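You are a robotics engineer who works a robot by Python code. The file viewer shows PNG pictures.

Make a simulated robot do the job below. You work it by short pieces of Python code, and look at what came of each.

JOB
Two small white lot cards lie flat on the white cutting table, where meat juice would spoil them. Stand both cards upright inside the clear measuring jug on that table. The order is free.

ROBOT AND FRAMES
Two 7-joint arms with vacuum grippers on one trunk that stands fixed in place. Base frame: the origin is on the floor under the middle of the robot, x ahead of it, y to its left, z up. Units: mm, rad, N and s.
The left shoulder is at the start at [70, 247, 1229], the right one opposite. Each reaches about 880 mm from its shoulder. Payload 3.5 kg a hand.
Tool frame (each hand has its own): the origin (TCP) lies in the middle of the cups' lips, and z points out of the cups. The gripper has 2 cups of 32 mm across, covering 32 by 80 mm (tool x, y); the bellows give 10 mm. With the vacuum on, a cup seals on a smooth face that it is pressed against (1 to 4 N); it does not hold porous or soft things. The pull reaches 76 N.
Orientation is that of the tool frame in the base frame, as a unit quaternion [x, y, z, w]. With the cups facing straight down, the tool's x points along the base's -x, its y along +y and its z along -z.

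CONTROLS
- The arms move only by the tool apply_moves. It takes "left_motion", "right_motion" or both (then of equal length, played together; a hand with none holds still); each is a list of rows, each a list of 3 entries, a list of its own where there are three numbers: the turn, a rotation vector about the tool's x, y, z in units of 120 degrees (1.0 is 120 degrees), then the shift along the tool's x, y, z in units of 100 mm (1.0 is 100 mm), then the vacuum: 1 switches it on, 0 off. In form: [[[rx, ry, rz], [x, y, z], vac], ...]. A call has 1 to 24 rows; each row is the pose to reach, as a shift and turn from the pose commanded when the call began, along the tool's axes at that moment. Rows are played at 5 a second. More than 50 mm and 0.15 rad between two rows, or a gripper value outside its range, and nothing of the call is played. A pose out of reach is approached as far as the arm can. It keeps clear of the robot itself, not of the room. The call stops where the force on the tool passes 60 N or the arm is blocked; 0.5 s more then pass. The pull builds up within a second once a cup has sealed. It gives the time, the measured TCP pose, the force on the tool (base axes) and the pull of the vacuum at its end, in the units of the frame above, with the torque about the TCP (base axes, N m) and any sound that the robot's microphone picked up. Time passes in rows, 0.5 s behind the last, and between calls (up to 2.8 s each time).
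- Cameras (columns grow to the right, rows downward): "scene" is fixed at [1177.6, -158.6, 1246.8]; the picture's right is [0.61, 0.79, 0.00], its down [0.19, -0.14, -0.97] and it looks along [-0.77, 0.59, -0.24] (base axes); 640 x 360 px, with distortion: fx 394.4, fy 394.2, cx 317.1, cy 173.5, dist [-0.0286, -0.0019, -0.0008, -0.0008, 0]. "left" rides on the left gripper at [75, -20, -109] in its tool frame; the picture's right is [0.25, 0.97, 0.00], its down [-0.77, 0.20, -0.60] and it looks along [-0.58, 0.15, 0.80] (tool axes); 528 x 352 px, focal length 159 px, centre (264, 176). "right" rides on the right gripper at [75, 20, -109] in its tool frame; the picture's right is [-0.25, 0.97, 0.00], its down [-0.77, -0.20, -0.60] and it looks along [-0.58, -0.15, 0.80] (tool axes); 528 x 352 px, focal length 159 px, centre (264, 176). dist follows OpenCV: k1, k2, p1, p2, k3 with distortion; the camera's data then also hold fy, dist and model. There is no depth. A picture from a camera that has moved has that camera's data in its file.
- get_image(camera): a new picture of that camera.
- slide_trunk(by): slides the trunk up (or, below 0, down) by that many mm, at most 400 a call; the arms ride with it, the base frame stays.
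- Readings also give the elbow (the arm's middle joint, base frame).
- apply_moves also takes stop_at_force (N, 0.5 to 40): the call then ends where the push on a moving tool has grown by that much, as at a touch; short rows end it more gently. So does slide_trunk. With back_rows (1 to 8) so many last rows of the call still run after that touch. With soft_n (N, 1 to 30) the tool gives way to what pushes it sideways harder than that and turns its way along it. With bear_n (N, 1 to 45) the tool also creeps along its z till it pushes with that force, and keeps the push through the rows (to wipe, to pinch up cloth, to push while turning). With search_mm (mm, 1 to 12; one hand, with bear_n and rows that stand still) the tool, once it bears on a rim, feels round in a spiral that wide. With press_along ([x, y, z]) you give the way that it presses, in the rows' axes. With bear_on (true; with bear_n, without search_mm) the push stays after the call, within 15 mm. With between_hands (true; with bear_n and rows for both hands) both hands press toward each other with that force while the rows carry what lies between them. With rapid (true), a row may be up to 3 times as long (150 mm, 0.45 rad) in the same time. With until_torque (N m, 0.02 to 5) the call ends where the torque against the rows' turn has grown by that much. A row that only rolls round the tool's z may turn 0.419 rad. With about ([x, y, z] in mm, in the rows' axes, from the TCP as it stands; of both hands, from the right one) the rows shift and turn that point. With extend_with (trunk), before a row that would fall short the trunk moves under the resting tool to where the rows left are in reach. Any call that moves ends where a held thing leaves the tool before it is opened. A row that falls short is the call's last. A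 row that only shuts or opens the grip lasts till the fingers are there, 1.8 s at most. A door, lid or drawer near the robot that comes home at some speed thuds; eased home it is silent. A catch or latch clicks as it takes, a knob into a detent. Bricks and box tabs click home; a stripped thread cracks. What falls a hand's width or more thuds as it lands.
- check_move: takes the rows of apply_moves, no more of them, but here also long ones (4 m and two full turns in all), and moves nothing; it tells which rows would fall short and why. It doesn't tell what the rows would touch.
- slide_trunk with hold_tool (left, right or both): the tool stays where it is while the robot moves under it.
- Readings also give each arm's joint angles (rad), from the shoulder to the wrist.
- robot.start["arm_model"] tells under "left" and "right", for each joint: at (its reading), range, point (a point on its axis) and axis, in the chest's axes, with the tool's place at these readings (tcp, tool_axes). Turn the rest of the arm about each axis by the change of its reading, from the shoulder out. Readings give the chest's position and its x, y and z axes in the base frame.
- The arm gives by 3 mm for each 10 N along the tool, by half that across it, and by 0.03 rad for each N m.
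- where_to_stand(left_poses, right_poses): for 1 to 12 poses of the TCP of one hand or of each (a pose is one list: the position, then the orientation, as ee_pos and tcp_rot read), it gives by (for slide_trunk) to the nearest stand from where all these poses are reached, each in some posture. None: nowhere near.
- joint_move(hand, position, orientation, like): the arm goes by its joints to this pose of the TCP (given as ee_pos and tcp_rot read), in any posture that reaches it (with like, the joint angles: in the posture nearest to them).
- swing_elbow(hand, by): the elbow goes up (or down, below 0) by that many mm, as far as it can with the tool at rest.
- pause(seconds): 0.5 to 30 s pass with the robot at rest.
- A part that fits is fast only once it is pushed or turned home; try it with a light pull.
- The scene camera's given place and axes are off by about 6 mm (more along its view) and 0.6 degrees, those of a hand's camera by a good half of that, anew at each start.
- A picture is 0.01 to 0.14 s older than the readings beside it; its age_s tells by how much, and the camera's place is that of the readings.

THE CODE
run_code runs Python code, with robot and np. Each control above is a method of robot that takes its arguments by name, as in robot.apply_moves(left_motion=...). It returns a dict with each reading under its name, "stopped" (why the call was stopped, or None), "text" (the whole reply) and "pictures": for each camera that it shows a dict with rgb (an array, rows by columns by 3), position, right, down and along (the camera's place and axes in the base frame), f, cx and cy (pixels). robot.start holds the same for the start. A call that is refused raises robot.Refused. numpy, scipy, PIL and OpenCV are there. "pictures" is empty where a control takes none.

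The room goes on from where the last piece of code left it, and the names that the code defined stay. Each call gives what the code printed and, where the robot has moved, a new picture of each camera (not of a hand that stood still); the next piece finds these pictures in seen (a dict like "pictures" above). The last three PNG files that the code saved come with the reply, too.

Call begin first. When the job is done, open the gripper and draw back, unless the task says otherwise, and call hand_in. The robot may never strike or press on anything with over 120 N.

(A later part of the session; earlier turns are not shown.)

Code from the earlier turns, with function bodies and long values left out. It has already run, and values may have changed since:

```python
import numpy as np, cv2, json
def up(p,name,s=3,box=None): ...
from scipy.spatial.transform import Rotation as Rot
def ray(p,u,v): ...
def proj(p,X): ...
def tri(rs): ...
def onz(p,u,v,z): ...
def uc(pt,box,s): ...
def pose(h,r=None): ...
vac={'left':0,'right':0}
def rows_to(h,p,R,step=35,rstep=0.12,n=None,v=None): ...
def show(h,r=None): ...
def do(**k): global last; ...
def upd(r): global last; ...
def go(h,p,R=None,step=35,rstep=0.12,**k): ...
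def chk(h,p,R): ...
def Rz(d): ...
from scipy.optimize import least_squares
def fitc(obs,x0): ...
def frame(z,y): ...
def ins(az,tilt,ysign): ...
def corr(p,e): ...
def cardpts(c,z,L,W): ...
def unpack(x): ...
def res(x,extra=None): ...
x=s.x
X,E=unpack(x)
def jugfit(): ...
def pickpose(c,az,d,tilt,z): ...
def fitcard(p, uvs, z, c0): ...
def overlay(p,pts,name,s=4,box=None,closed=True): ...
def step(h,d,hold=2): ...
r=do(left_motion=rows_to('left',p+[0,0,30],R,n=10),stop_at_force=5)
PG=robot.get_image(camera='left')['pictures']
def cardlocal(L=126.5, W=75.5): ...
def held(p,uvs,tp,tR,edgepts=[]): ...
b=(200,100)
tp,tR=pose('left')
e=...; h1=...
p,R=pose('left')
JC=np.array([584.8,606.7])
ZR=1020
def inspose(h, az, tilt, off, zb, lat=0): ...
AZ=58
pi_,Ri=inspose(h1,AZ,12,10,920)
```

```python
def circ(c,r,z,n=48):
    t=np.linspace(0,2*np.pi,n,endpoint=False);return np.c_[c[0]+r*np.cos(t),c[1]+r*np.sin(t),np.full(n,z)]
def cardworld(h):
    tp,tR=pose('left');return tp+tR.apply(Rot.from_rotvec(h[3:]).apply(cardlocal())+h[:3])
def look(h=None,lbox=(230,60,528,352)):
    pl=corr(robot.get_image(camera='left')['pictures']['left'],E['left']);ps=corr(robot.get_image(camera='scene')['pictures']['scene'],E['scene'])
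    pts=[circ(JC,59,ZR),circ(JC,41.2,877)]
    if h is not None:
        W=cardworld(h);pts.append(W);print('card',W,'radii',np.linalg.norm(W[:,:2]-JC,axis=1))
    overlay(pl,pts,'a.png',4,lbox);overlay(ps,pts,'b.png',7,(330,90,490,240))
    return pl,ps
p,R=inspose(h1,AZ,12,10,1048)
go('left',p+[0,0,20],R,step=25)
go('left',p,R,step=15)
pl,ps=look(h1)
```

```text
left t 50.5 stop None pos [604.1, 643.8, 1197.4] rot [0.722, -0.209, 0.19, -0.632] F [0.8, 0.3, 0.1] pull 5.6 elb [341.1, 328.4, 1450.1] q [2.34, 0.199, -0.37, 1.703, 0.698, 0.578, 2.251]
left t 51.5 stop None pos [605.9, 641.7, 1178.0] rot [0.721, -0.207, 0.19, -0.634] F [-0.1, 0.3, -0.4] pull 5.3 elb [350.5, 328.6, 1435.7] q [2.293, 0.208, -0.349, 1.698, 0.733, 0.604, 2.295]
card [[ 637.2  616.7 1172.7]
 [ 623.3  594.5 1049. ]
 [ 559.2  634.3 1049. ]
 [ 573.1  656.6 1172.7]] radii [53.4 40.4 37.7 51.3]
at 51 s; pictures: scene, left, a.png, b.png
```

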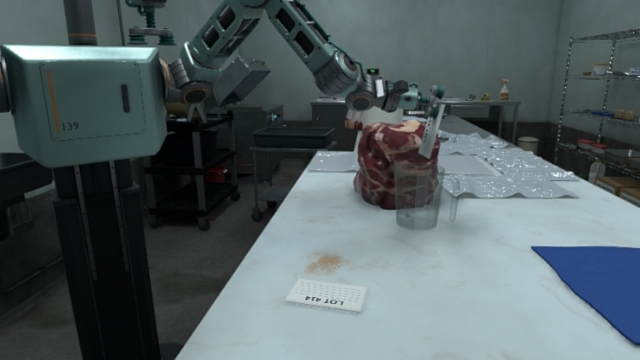

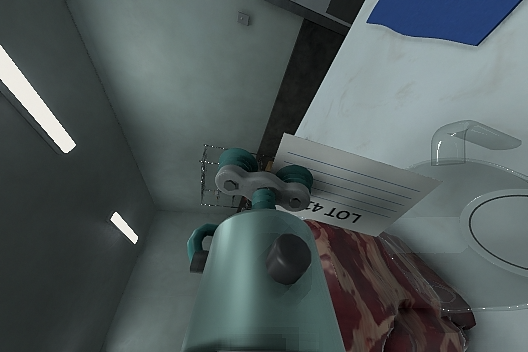

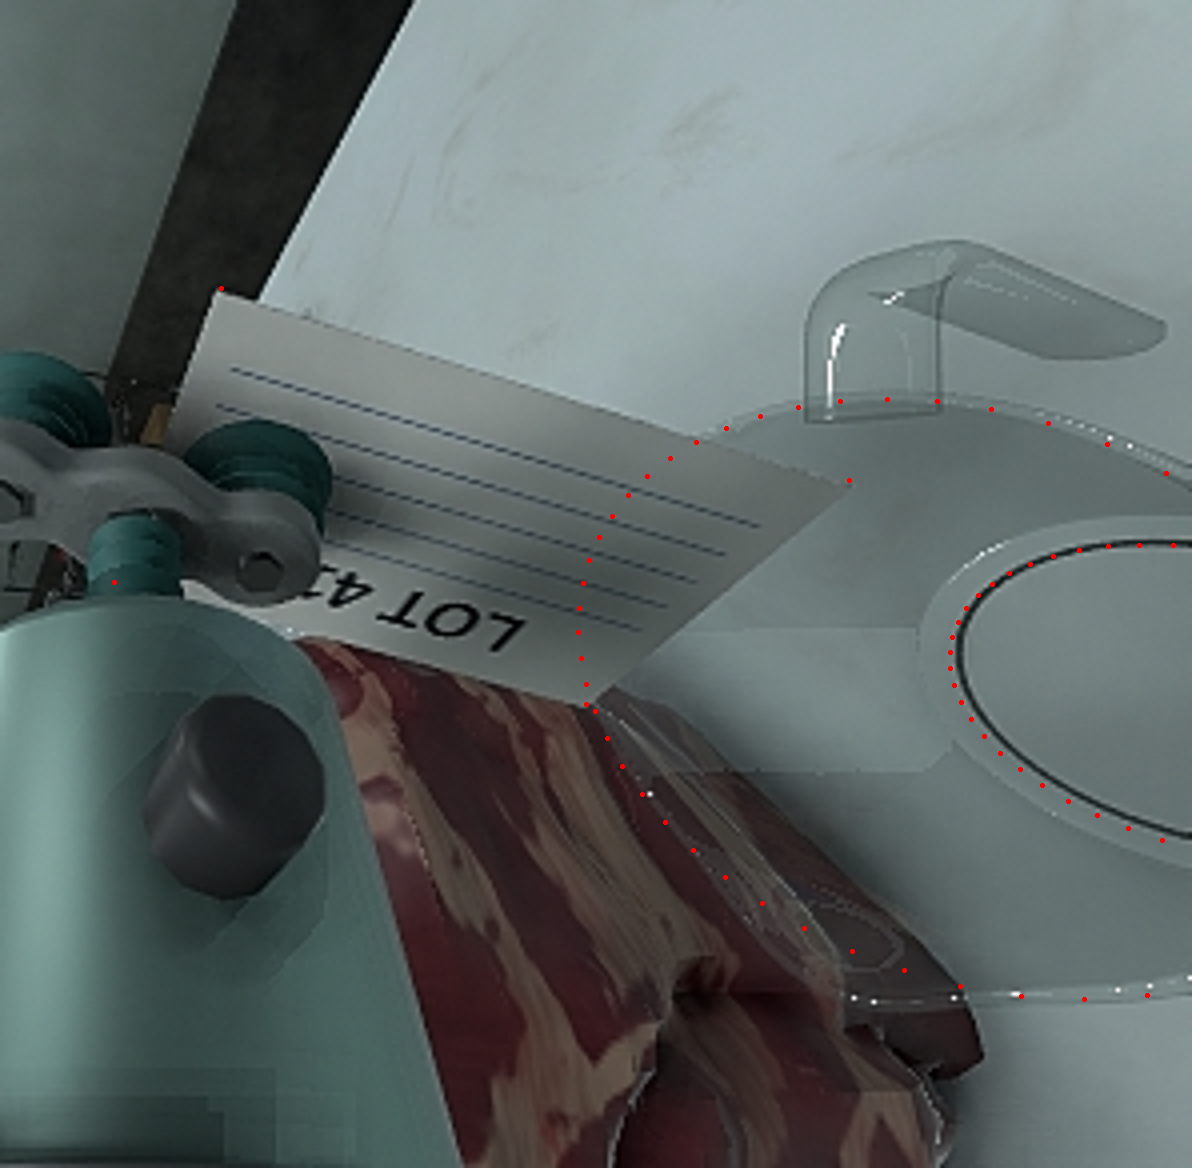

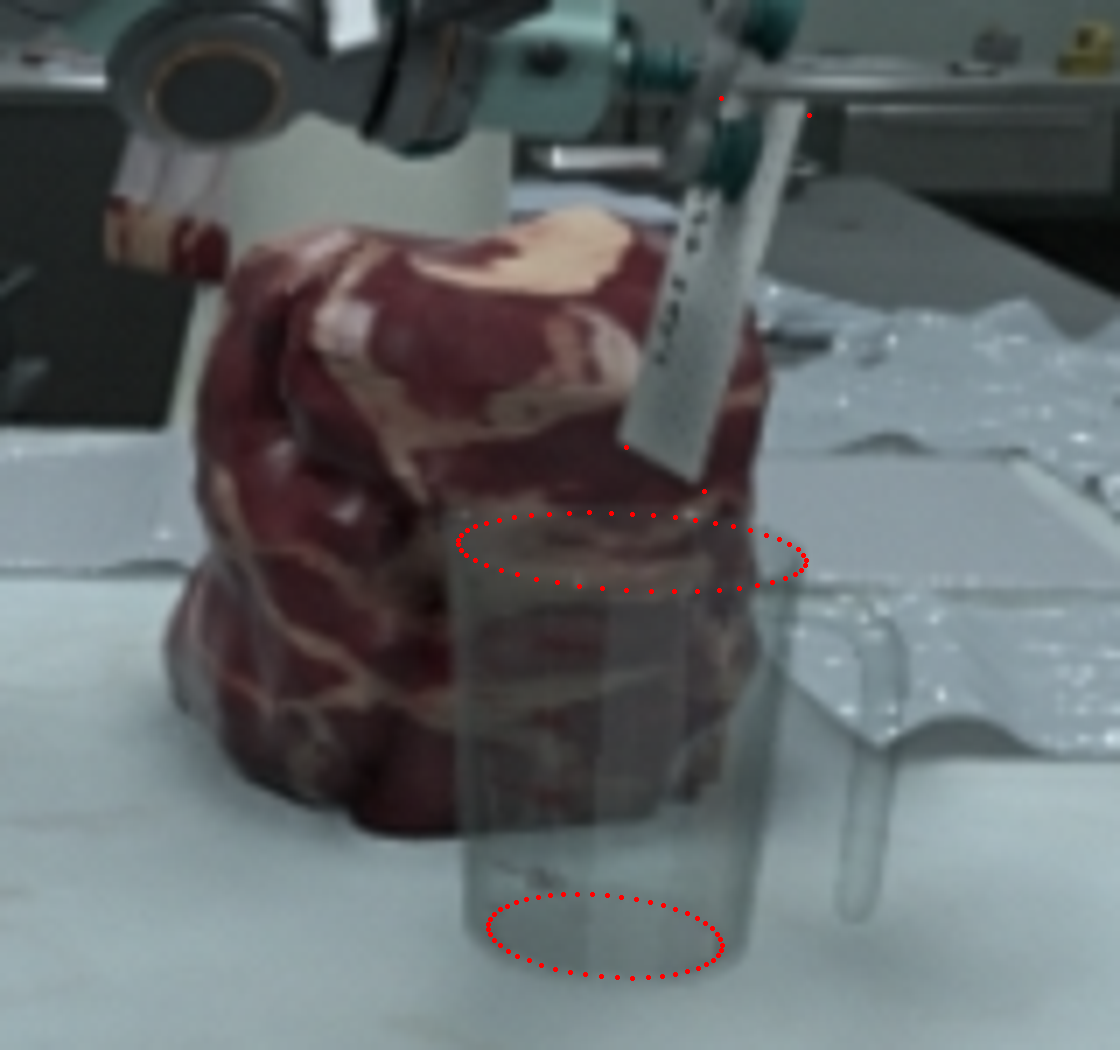

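```python
p,R=inspose(h1,AZ,12,9,940,lat=1)
go('left',p,R,step=5,stop_at_force=3)
pl,ps=look(h1)
```

```text
left t 56.2 stop None pos [602.9, 642.4, 1066.9] rot [0.721, -0.207, 0.191, -0.633] F [0.1, -0.3, -0.6] pull 5.4 elb [390.4, 347.7, 1350.1] q [2.019, 0.262, -0.262, 1.604, 0.871, 0.705, 2.485]
card [[ 634.2  617.4 1061.7]
 [ 620.3  594.9  938. ]
 [ 556.3  634.9  937.9]
 [ 570.1  657.3 1061.6]] radii [50.5 37.4 40.1 52.7]
at 56 s; pictures: scene, left, a.png, b.png
```

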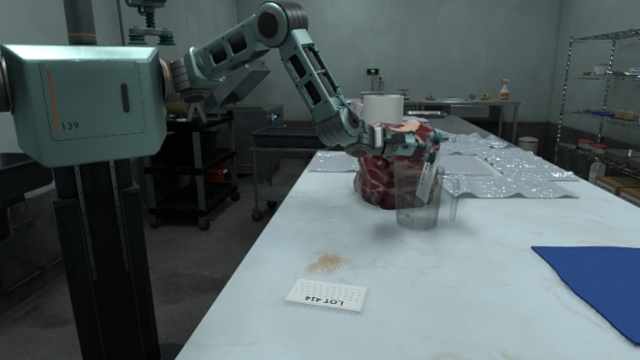

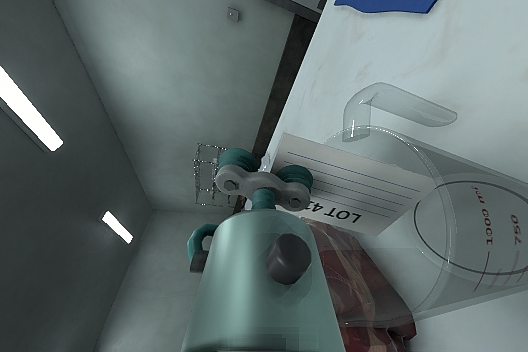

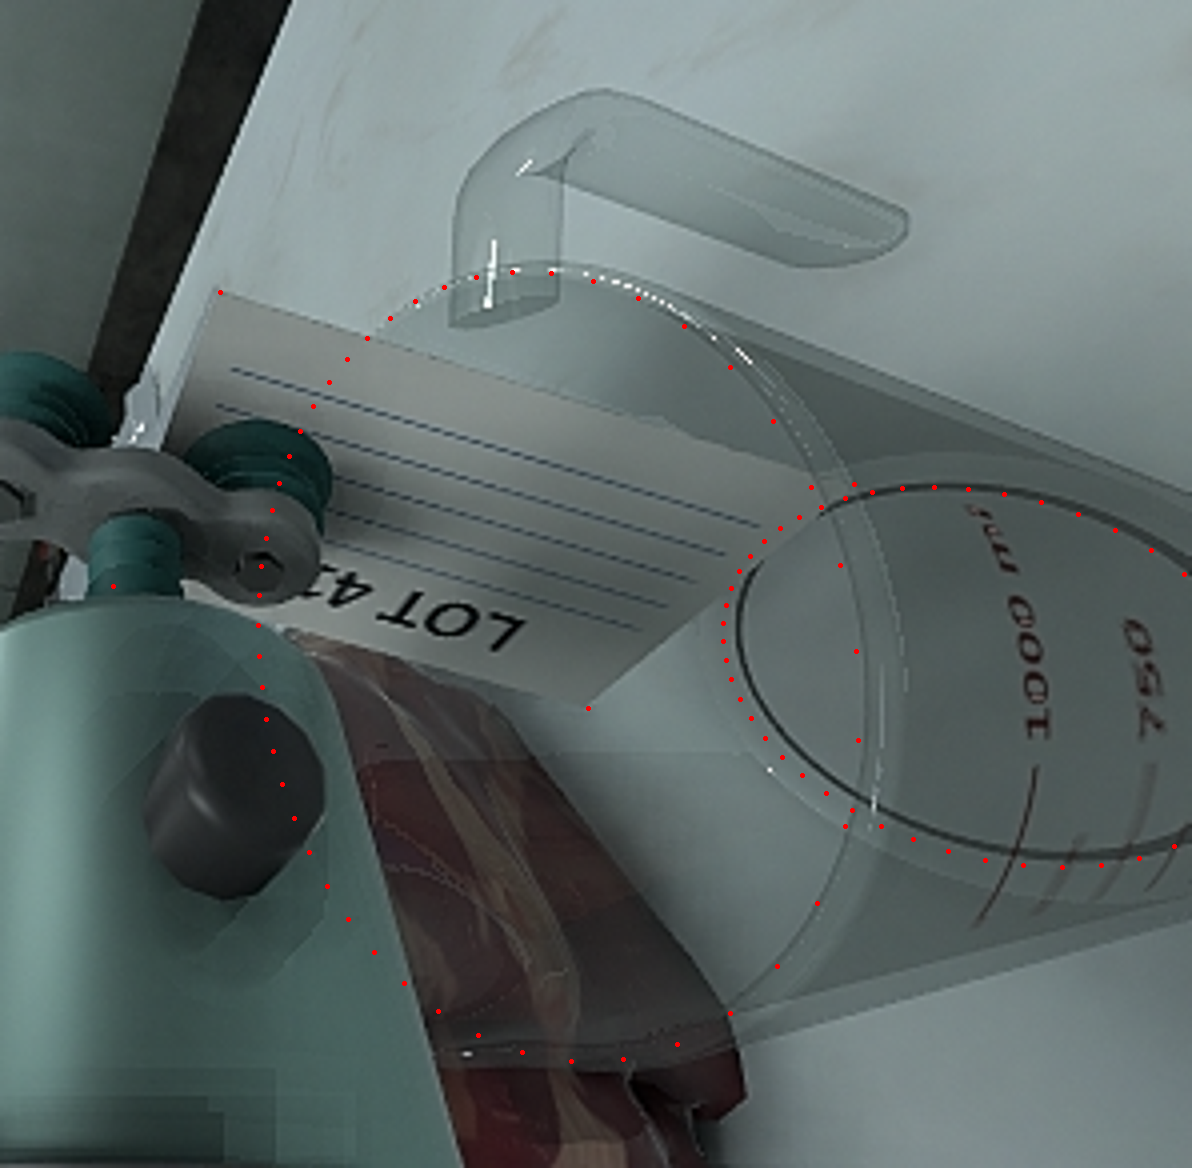

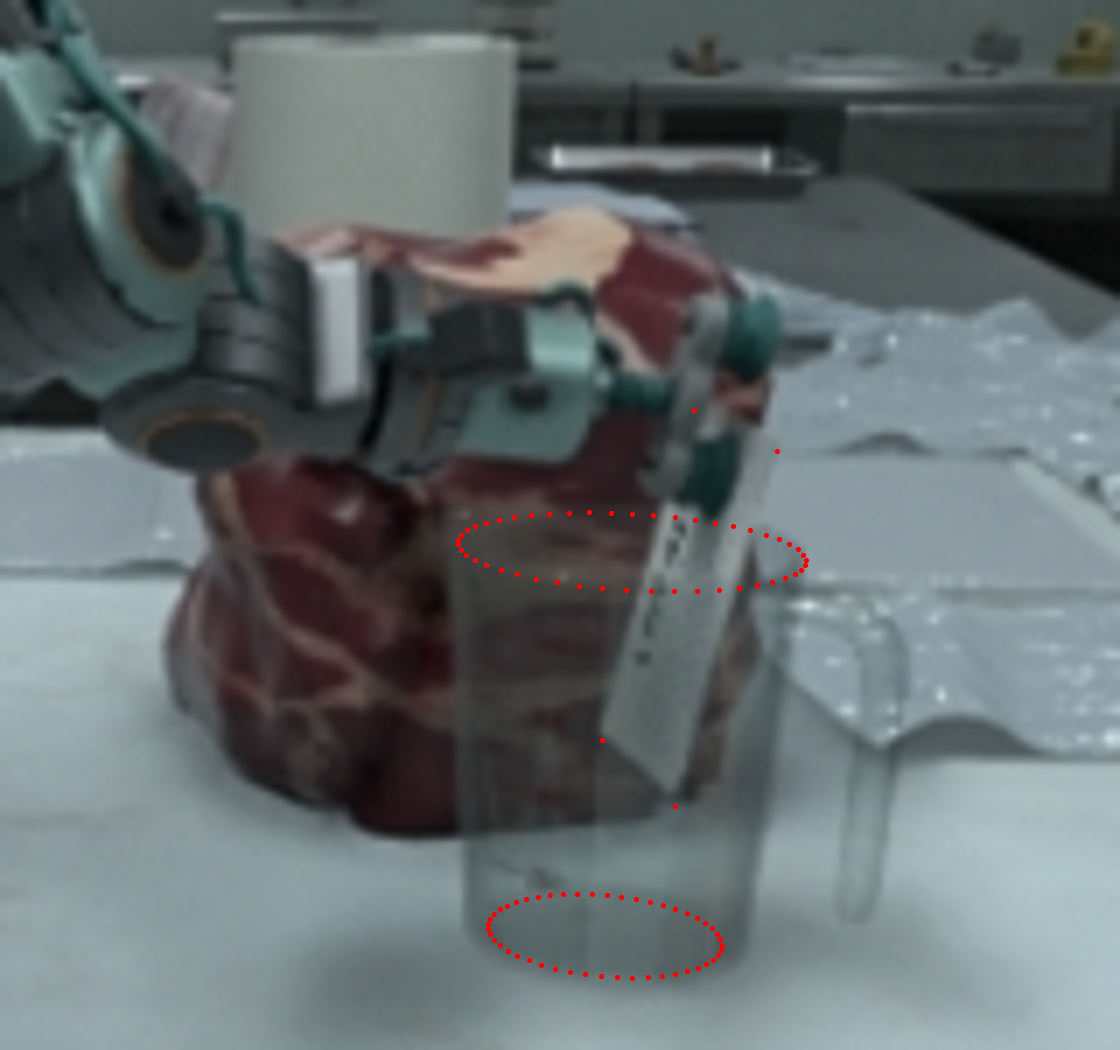

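```python
p,R=inspose(h1,AZ,12,11,920,lat=0)
go('left',p,R,step=2,stop_at_force=2)
r=upd(robot.pause(seconds=0.6));print(r['left_mean force'])
pl,ps=look(h1)
```

```text
left t 58.6 stop None pos [602.5, 643.0, 1049.7] rot [0.721, -0.208, 0.191, -0.633] F [0.6, -0.3, 0.2] pull 5.5 elb [397.5, 345.4, 1335.7] q [1.965, 0.26, -0.253, 1.569, 0.88, 0.703, 2.51]
[0.29, -0.13, -0.2]
card [[ 633.7  617.9 1044.3]
 [ 619.3  595.6  920.6]
 [ 555.4  635.7  920.8]
 [ 569.7  658.  1044.5]] radii [50.2 36.3 41.3 53.5]
at 59 s; pictures: scene, left, a.png, b.png
```

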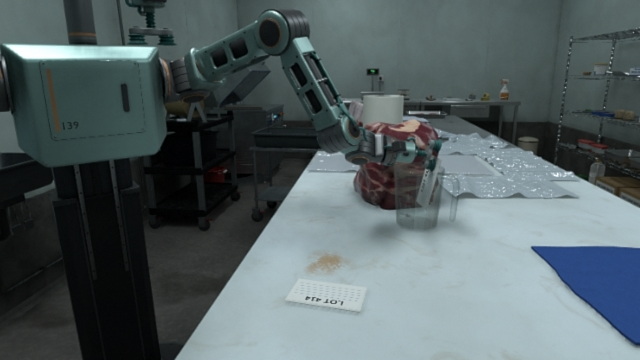

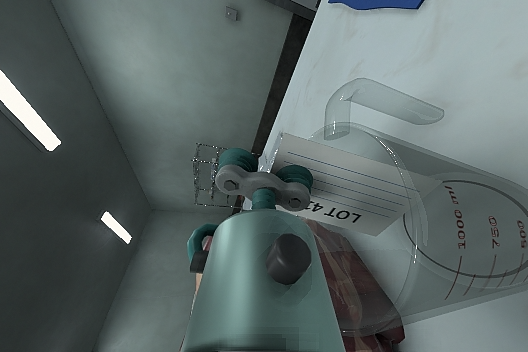

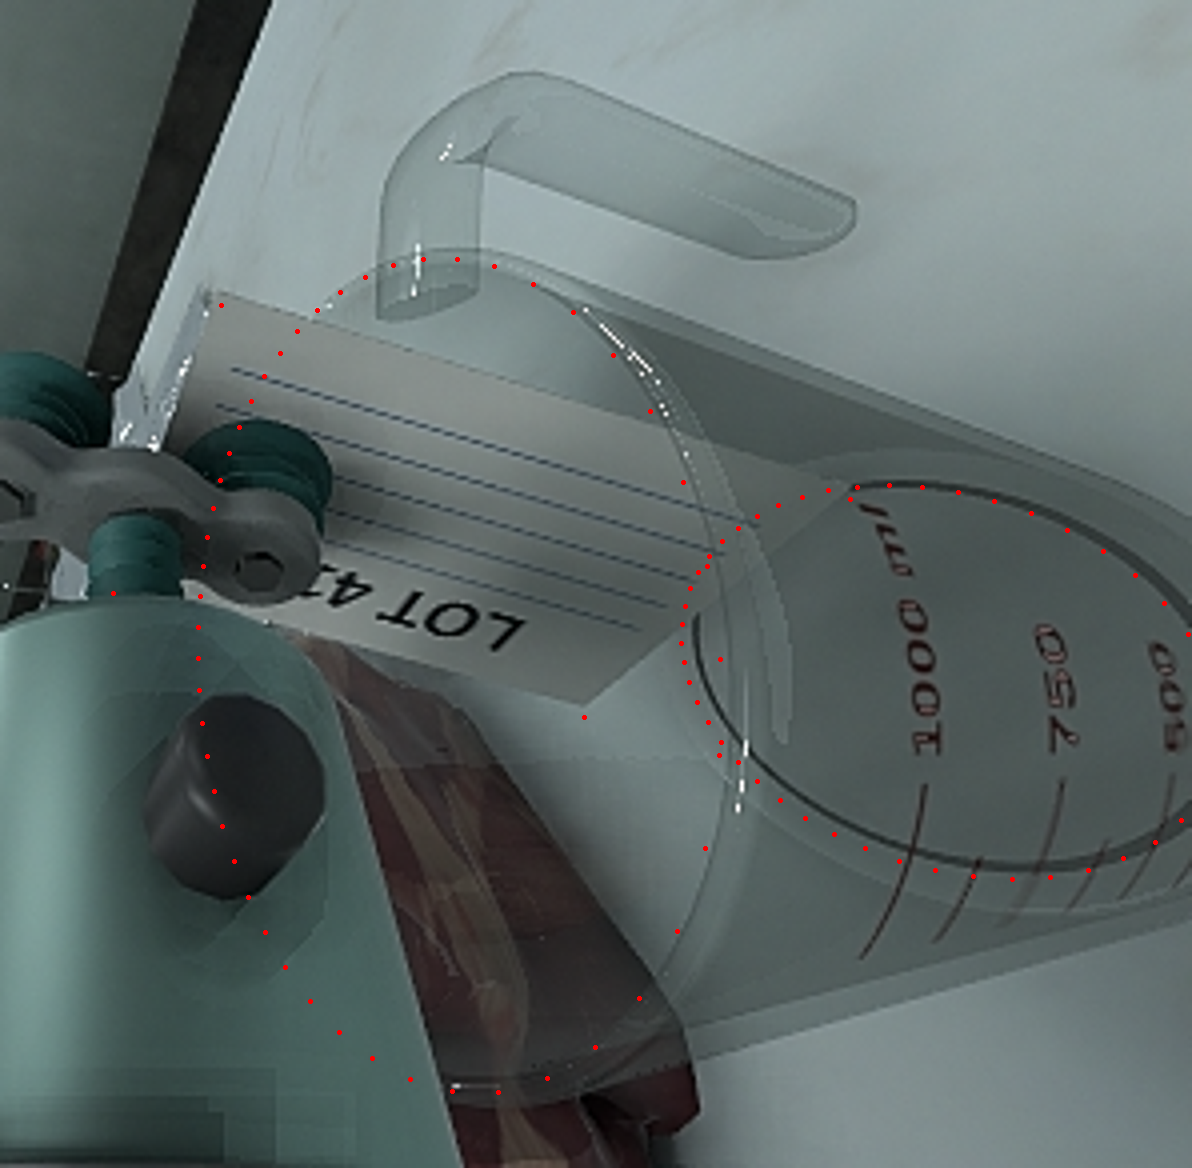

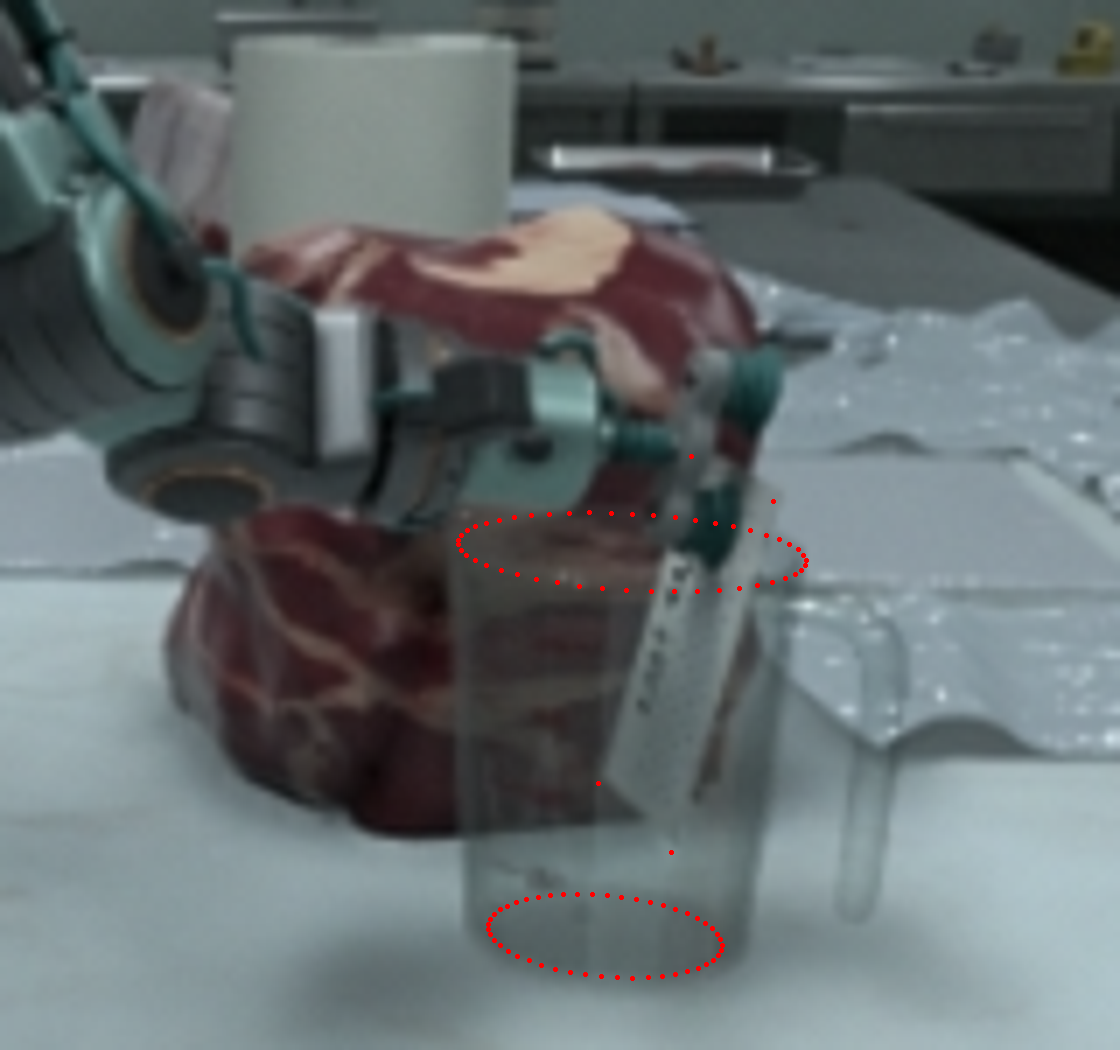

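```python
vac['left']=0
r=do(left_motion=[[[0,0,0],[0,0,0],0]]*7);print(r['text'])
pl,ps=look()
```

```text
time: 61.3
left_ee_pos: [602.7, 643.2, 1049.4]
left_tcp_rot: [0.721, -0.209, 0.19, -0.633]
left_wrist_force: [-1.0, -0.5, -0.6]
left_mean force: [0.1, 0.04, -0.11]
left_wrist_torque: [-0.02, 0.03, -0.01]
left_pull: 0.1
left_joint angles: [1.965, 0.262, -0.253, 1.569, 0.88, 0.703, 2.51]
left_elbow: [397.3, 345.4, 1331.6]
right_ee_pos: [457.2, 48.8, 1293.9]
right_tcp_rot: [0.0, 1.0, 0.001, -0.001]
right_wrist_force: [1.2, -0.6, -0.3]
right_mean force: [-0.07, -0.07, 0.07]
right_wrist_torque: [-0.01, 0.01, 0.0]
right_pull: 0.0
right_joint angles: [2.658, -0.152, 1.012, 1.377, 1.054, -1.19, -0.038]
right_elbow: [247.5, -166.2, 1530.5]
left joints allow a turn about the tool's z of: [6.283, -4.014]
trunk travel left (down, up): [-725.0, 115.0]
chest position: [-0.6, -0.2, 1230.0]
chest axes: [[1.0, 0.0, -0.0002], [0.0, 1.0, -0.0002], [0.0002, 0.0002, 1.0]]
at 61 s; pictures: scene, left, a.png, b.png
```

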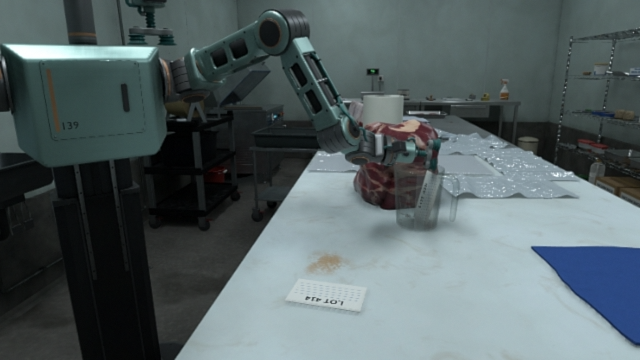

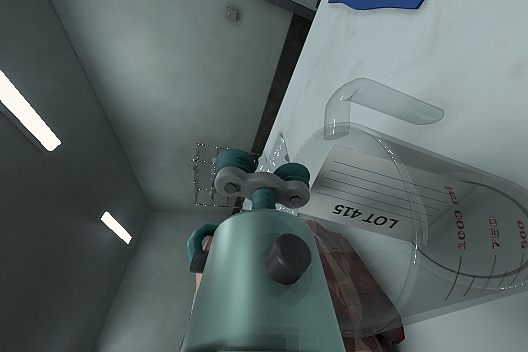

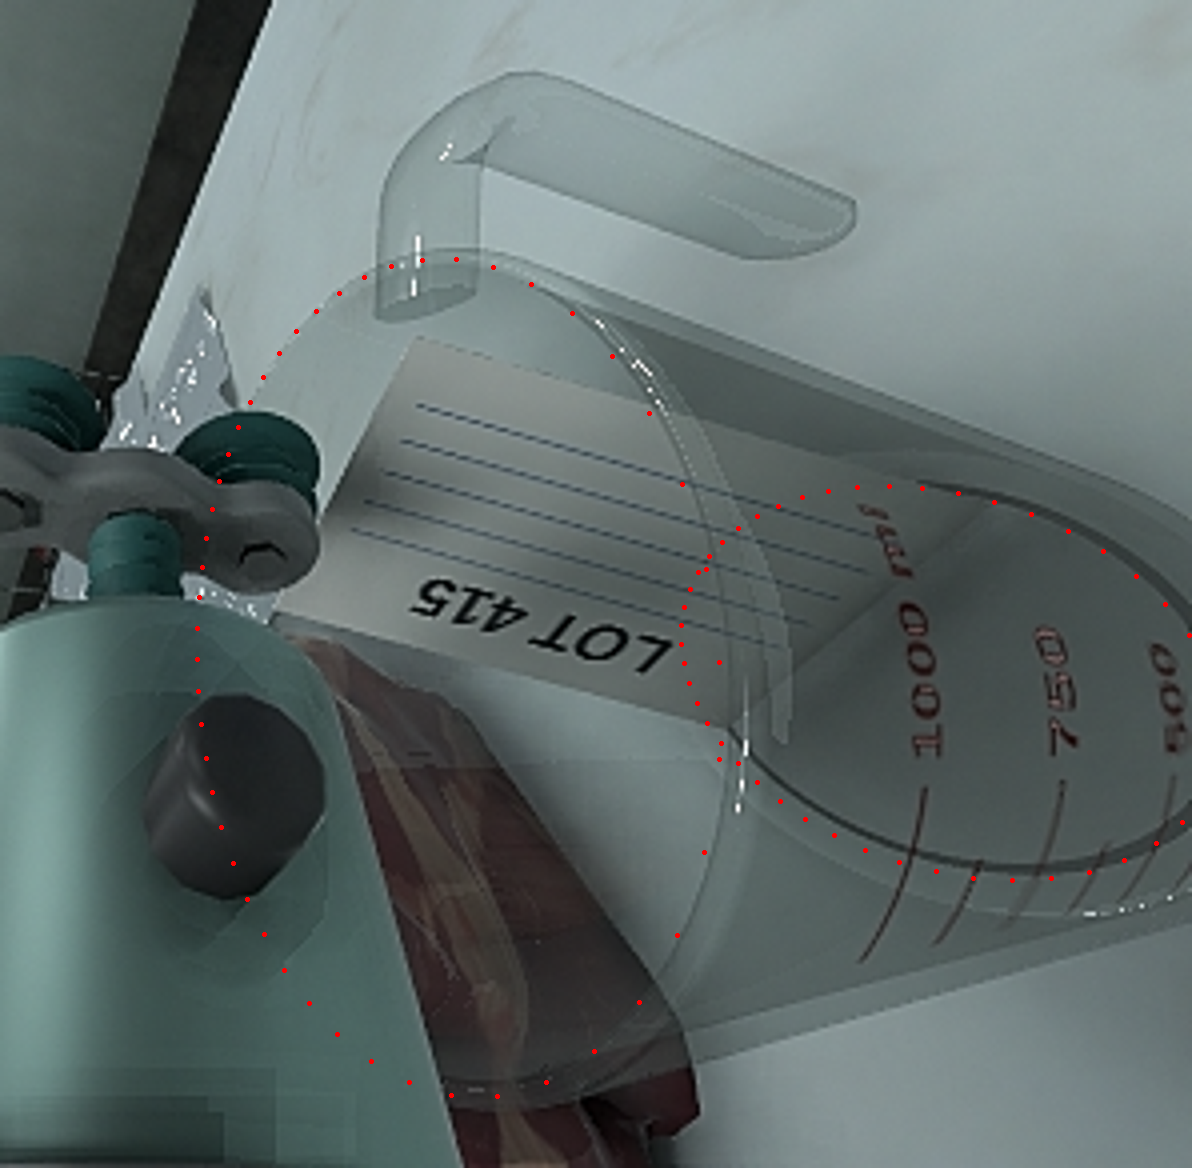

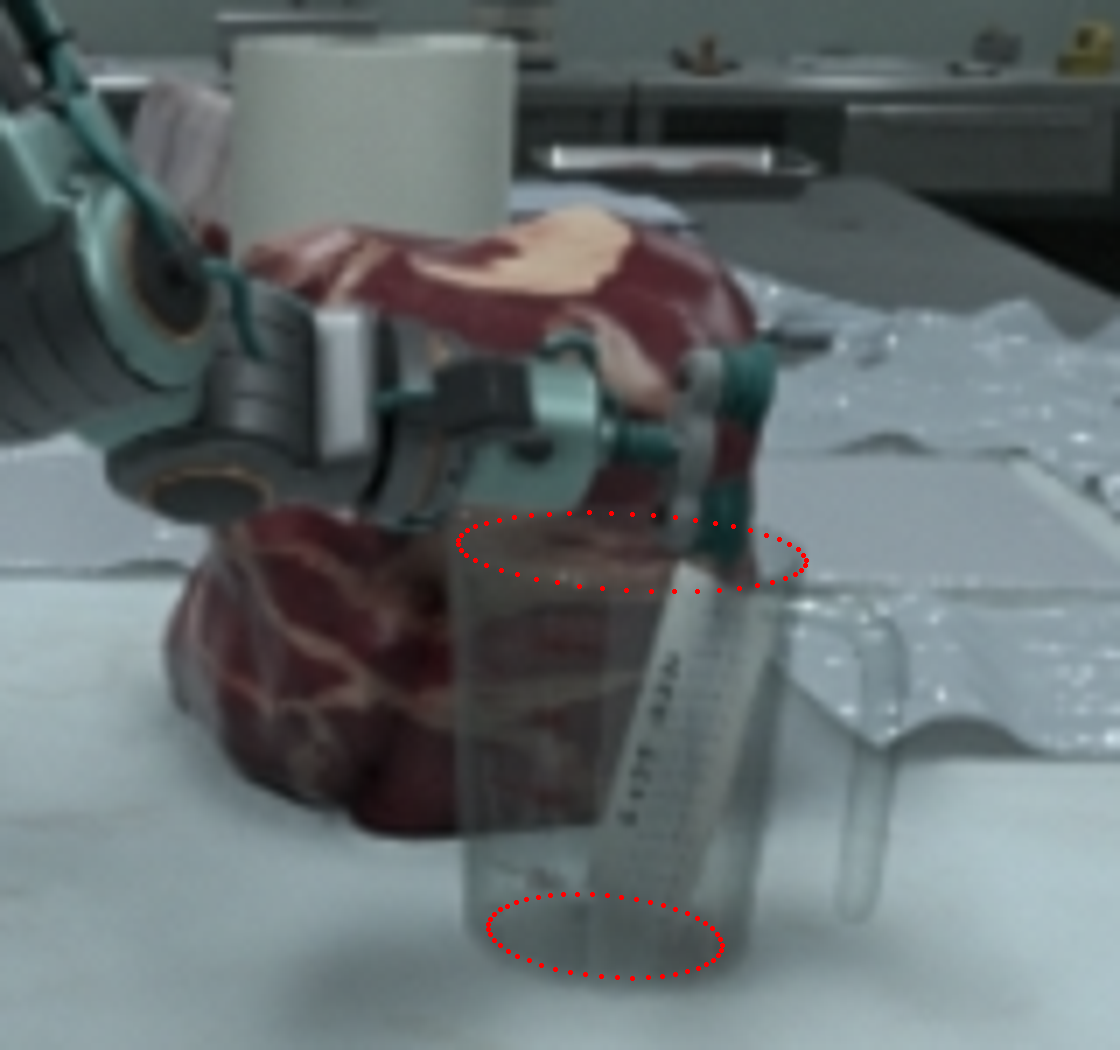

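```python
b=(230,60);tp,tR=pose('left')
def standing(hx,tp,tR):
    W=tp+tR.apply(Rot.from_rotvec(hx[3:]).apply(cardlocal())+hx[:3])
    a=np.radians(AZ);u=np.array([np.cos(a),np.sin(a)]);w=np.array([-np.sin(a),np.cos(a)])
    d=(W[0]+W[3]-W[1]-W[2]);d/=np.linalg.norm(d)
    print('off,lat,z',np.c_[(W[:,:2]-JC)@u,(W[:,:2]-JC)@w,W[:,2]],'lean',np.degrees(np.arccos(d[2])))
    return W
hx,e=held(pl,{0:uc((415,338),b,4),1:uc((995,502),b,4),2:uc((728,727),b,4),3:uc((274,610),b,4)},tp,tR);print(e)
W1=standing(hx,tp,tR)
go('left',tp+[0,0,40],tR,step=8)
go('left',tp+[0,0,140],tR,step=25)
c2=x[3:6].copy()
pp,Rp=pickpose(c2[:2],c2[2],42,14,876);print(pp)
print(robot.where_to_stand(left_poses=[list(map(float,pp+[0,0,dz]))+list(map(float,Rp.as_quat())) for dz in (0,100,200)])['text'])
```

```text
[-0.1 -0.2  0.   0.1 -0.1 -0.1  0.2  0.1]
off,lat,z [[  39.6  -36.4 1002.7]
 [  10.9  -39.7  879.5]
 [   5.5   35.6  878.7]
 [  34.2   39.  1001.8]] lean 13.229510740424603
left t 62.8 stop None pos [603.5, 643.7, 1090.4] rot [0.721, -0.209, 0.19, -0.633] F [-0.3, 0.1, -0.7] pull 0.1 elb [384.1, 345.0, 1369.1] q [2.073, 0.251, -0.281, 1.625, 0.841, 0.688, 2.449]
left t 64.7 stop None pos [604.9, 641.4, 1189.9] rot [0.721, -0.209, 0.19, -0.633] F [0.1, -1.6, -0.4] pull 0.0 elb [345.9, 328.8, 1444.3] q [2.32, 0.195, -0.367, 1.709, 0.714, 0.59, 2.283]
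[755.8 262.5 881.8]
by: None
at 65 s; pictures: scene, left
```

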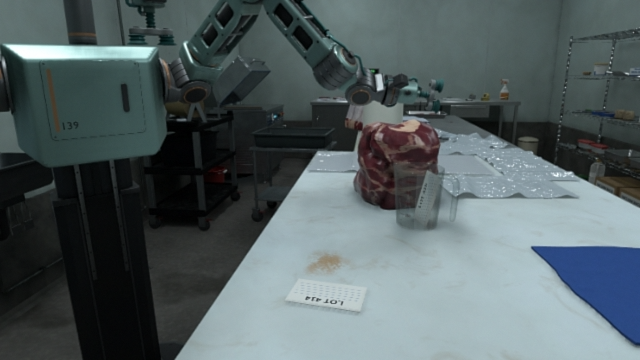

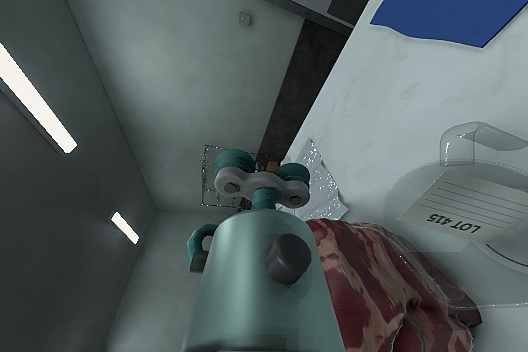

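```python
go('left',[600,460,1200],None,step=25)
for name,az in (('far',c2[2]),('near',c2[2]+np.pi)):
    pp,Rp=pickpose(c2[:2],az,42,14,876)
    for dz in (0,100,200):
        print(name,dz,robot.where_to_stand(left_poses=[list(map(float,pp+[0,0,dz]))+list(map(float,Rp.as_quat()))])['text'])
    chk('left',pp+[0,0,80],Rp);chk('left',pp,Rp)
```

```text
left t 66.9 stop None pos [599.4, 460.4, 1197.1] rot [0.721, -0.208, 0.191, -0.633] F [0.9, 0.0, -0.2] pull 0.1 elb [338.0, 204.2, 1462.6] q [2.368, -0.131, -0.079, 1.927, 1.079, 0.36, 2.625]
far 0 by: -100.0
far 100 by: 0.0
far 200 by: 0.0
every row is in reach
every row is in reach
near 0 by: -100.0
near 100 by: 0.0
near 200 by: 0.0
left hand would fall short: row 5, 6, 7, 8, 9, 10, 11, 12 (row 5: the arm would meet the other arm; short by 12.0 mm and 0.105 rad; another posture of the arm reaches the last pose; with extend_with the robot looks for a place from which the rows are in reach)
left hand would fall short: row 5, 6, 7, 8, 9, 10, 11, 12 (row 5: the arm would meet the other arm; short by 23.0 mm and 0.157 rad; another posture of the arm reaches the last pose; with extend_with the robot looks for a place from which the rows are in reach)
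at 67 s; pictures: scene, left
```

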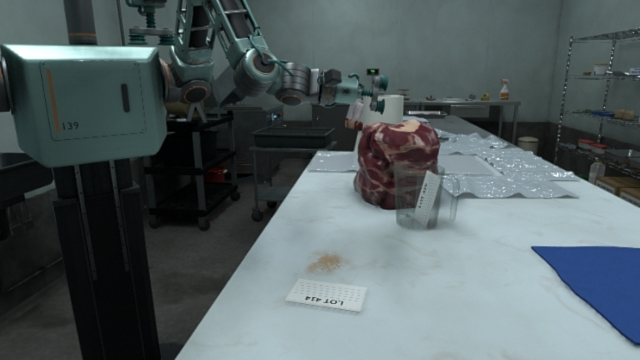

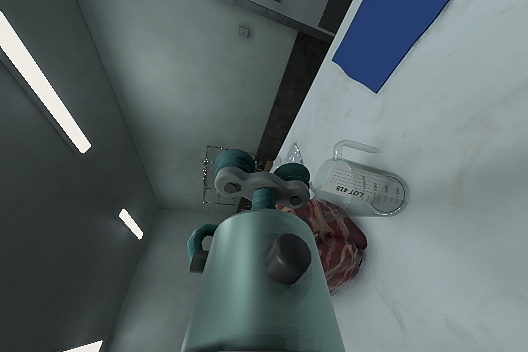

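```python
go('right',[440,-120,1293],None,step=30)
pp,Rp=pickpose(c2[:2],c2[2],42,14,876)
go('left',pp+[-30,20,220],Rp,step=30,rstep=0.1)
r=upd(robot.slide_trunk(by=-80));show('left');print(r['chest position'])
go('left',pp+[0,0,50],Rp,step=25)
pl=corr(robot.get_image(camera='left')['pictures']['left'],E['left'])
overlay(pl,[cardpts(c2,876,126.5,75.5)],'a.png',5,(230,70,450,240))
```

```text
right t 68.7 stop None pos [439.4, -121.0, 1292.3] rot [0.0, 1.0, 0.001, -0.001] F [-0.3, 0.4, -0.6] pull 0.0 elb [212.8, -312.9, 1553.2] q [2.779, 0.251, 0.897, 1.787, 1.065, -1.068, -0.166]
left t 71.8 stop None pos [722.8, 282.9, 1102.5] rot [0.889, -0.44, 0.054, -0.11] F [0.3, -0.1, 0.4] pull 0.1 elb [381.1, 256.8, 1405.0] q [2.169, 0.051, 0.197, 1.061, 0.543, -0.852, 1.815]
left t 73.3 stop None pos [722.9, 282.9, 1024.1] rot [0.889, -0.44, 0.055, -0.109] F [0.5, -0.3, 0.0] pull 0.0 elb [381.2, 260.0, 1328.1] q [2.175, 0.045, 0.18, 1.068, 0.515, -0.852, 1.836]
[1.0, 0.3, 1149.3]
left t 74.8 stop None pos [755.7, 264.4, 931.7] rot [0.89, -0.44, 0.054, -0.109] F [0.7, 0.0, -0.7] pull 0.1 elb [415.6, 238.4, 1244.7] q [1.922, -0.005, 0.178, 0.838, 0.49, -0.834, 1.868]
at 75 s; pictures: scene, right, left, a.png
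```

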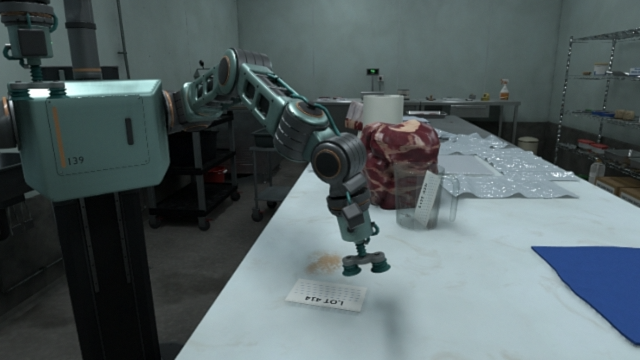

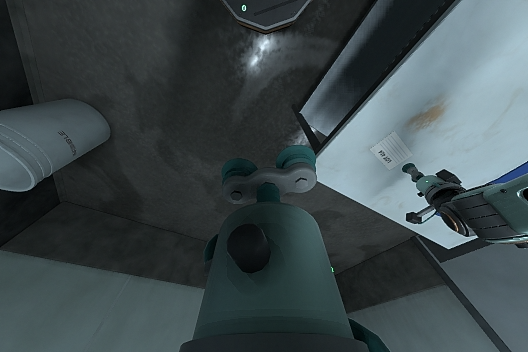

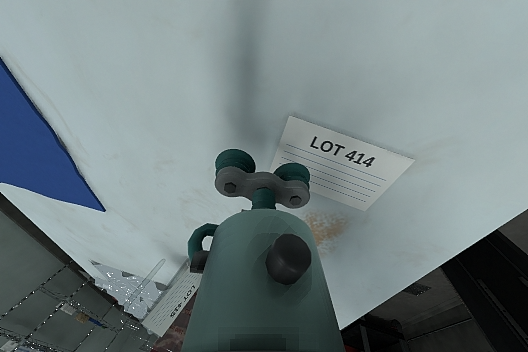

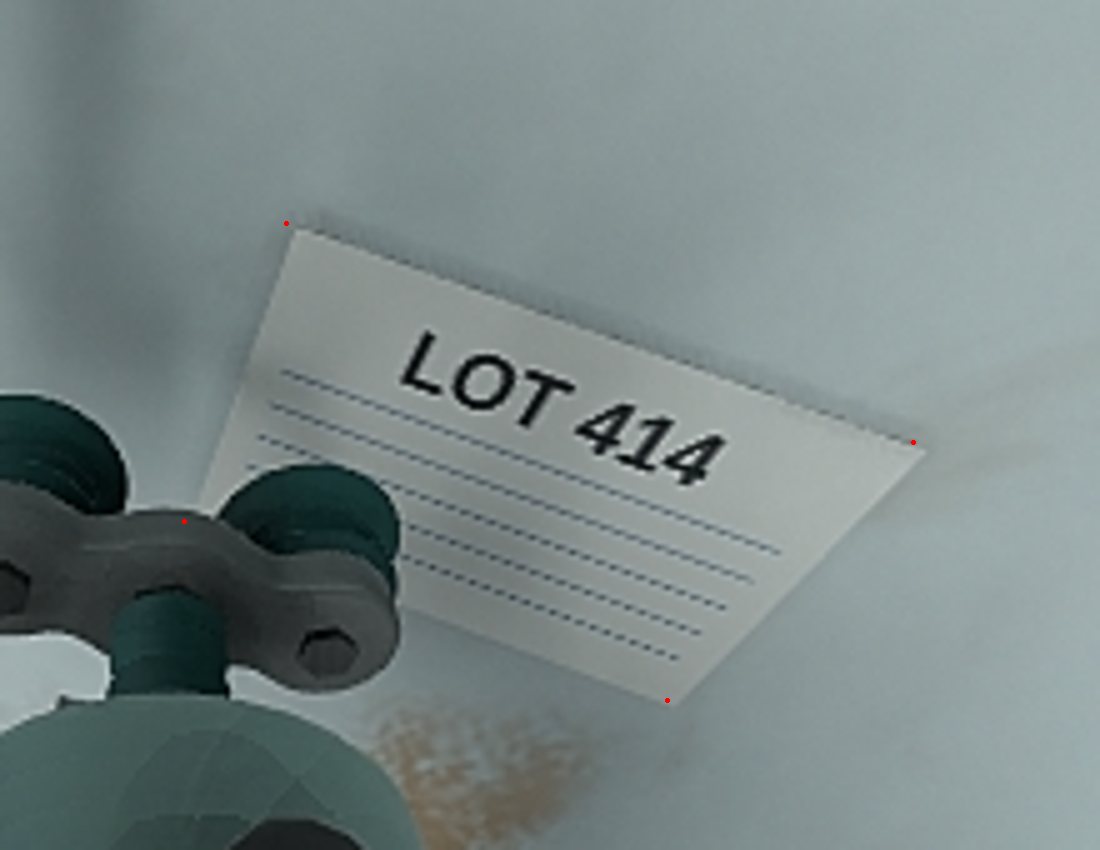

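```python
b=(230,70)
c2,e=fitcard(pl,{3:uc((296,227),b,5),0:uc((927,451),b,5),1:uc((674,709),b,5)},876,c2);print(c2,np.degrees(c2[2]),e)
pp,Rp=pickpose(c2[:2],c2[2],42,14,876);print(pp)
go('left',pp+[0,0,20],Rp,step=12)
go('left',pp+[0,0,10],Rp,step=4)
r=upd(robot.pause(seconds=1))
pl=corr(robot.get_image(camera='left')['pictures']['left'],E['left'])
overlay(pl,[cardpts(c2,876,126.5,75.5)],'a.png',4,(200,100,470,270))
```

```text
[701.5 221.6   0.6] 37.13358803656858 [ 0.7  0.3 -0.6 -0.1  0.2 -0.8]
[753.5 261.  881.8]
left t 75.8 stop None pos [755.8, 259.2, 902.6] rot [0.89, -0.44, 0.055, -0.109] F [0.5, 0.4, -1.0] pull 0.1 elb [418.8, 237.4, 1225.4] q [1.869, -0.007, 0.188, 0.826, 0.483, -0.792, 1.876]
left t 76.7 stop None pos [753.2, 262.4, 892.5] rot [0.888, -0.444, 0.056, -0.11] F [0.4, 0.0, 0.2] pull 0.0 elb [422.9, 240.5, 1221.6] q [1.859, 0.002, 0.192, 0.84, 0.476, -0.766, 1.871]
at 78 s; pictures: scene, left, a.png
```

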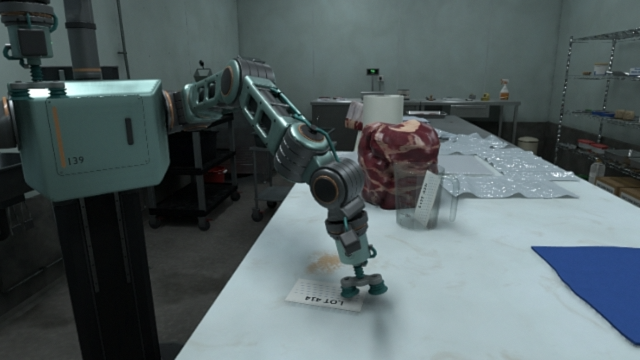

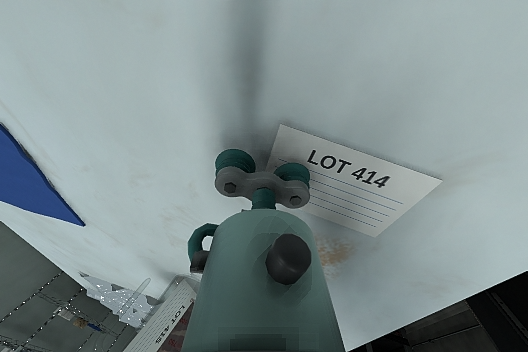

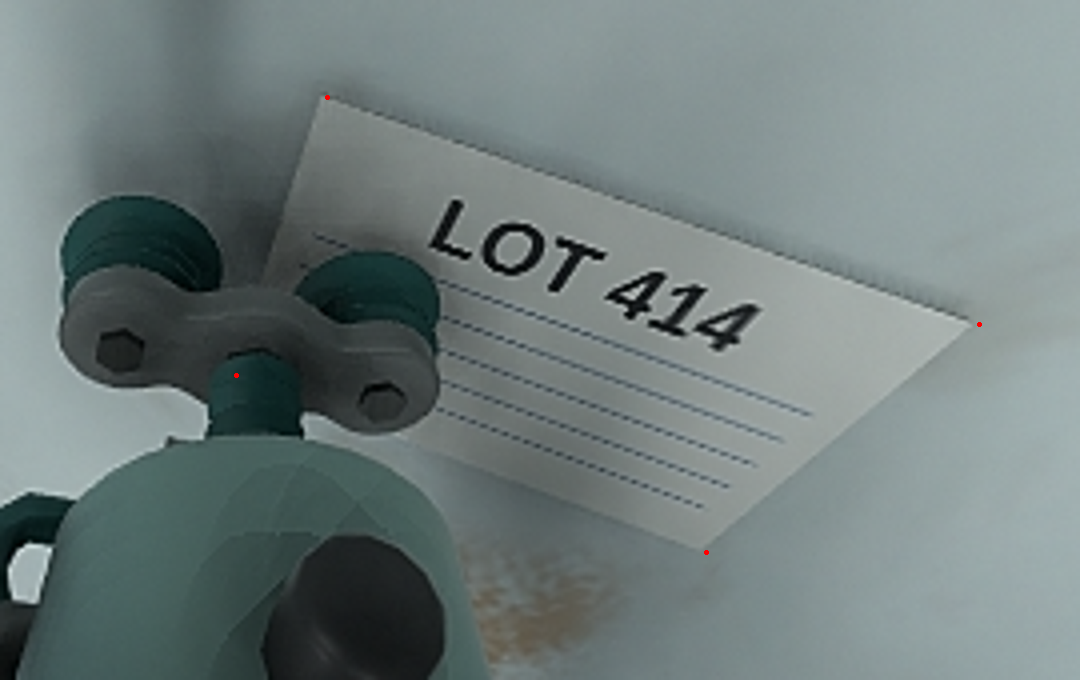

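```python
vac['left']=1
step('left',[1.2,0.3,-4])
ok=False
for i in range(9):
    r=step('left',[0,0,-1.3]);print(r['left_ee_pos'],r['left_mean force'],r['left_wrist_torque'],r['left_pull'])
    if r['left_pull']>2: ok=True;break
    if r['left_mean force'][2]>3: break
if ok:
    r=upd(robot.pause(seconds=1));show('left')
    p,R=pose('left')
    r=do(left_motion=rows_to('left',p+[0,0,30],R,n=10),stop_at_force=5);show('left')
PG=robot.get_image(camera='left')['pictures']
up(PG['left'],'a.png',4,(200,100,470,270))
up(robot.get_image(camera='scene')['pictures']['scene'],'b.png',8,(275,240,405,325))
```

```text
[752.9, 261.6, 885.3] [-0.18, -0.24, -0.02] [0.03, 0.02, -0.03] 0.0
[753.7, 261.7, 882.3] [0.07, 0.0, 0.05] [-0.03, 0.01, -0.01] 0.1
[753.9, 262.3, 880.9] [-0.18, -0.09, 0.76] [-0.12, 0.24, 0.01] 5.2
left t 82.2 stop None pos [753.9, 262.3, 880.9] rot [0.888, -0.443, 0.054, -0.107] F [0.2, 0.0, 1.8] pull 5.5 elb [423.5, 241.5, 1212.7] q [1.834, 0.0, 0.19, 0.817, 0.473, -0.77, 1.871]
left t 84.6 stop None pos [754.5, 262.9, 912.2] rot [0.887, -0.444, 0.055, -0.109] F [0.9, 0.3, 0.9] pull 5.5 elb [417.0, 240.0, 1232.0] q [1.894, 0.0, 0.192, 0.841, 0.492, -0.798, 1.859]
at 85 s; pictures: scene, left, a.png, b.png
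```

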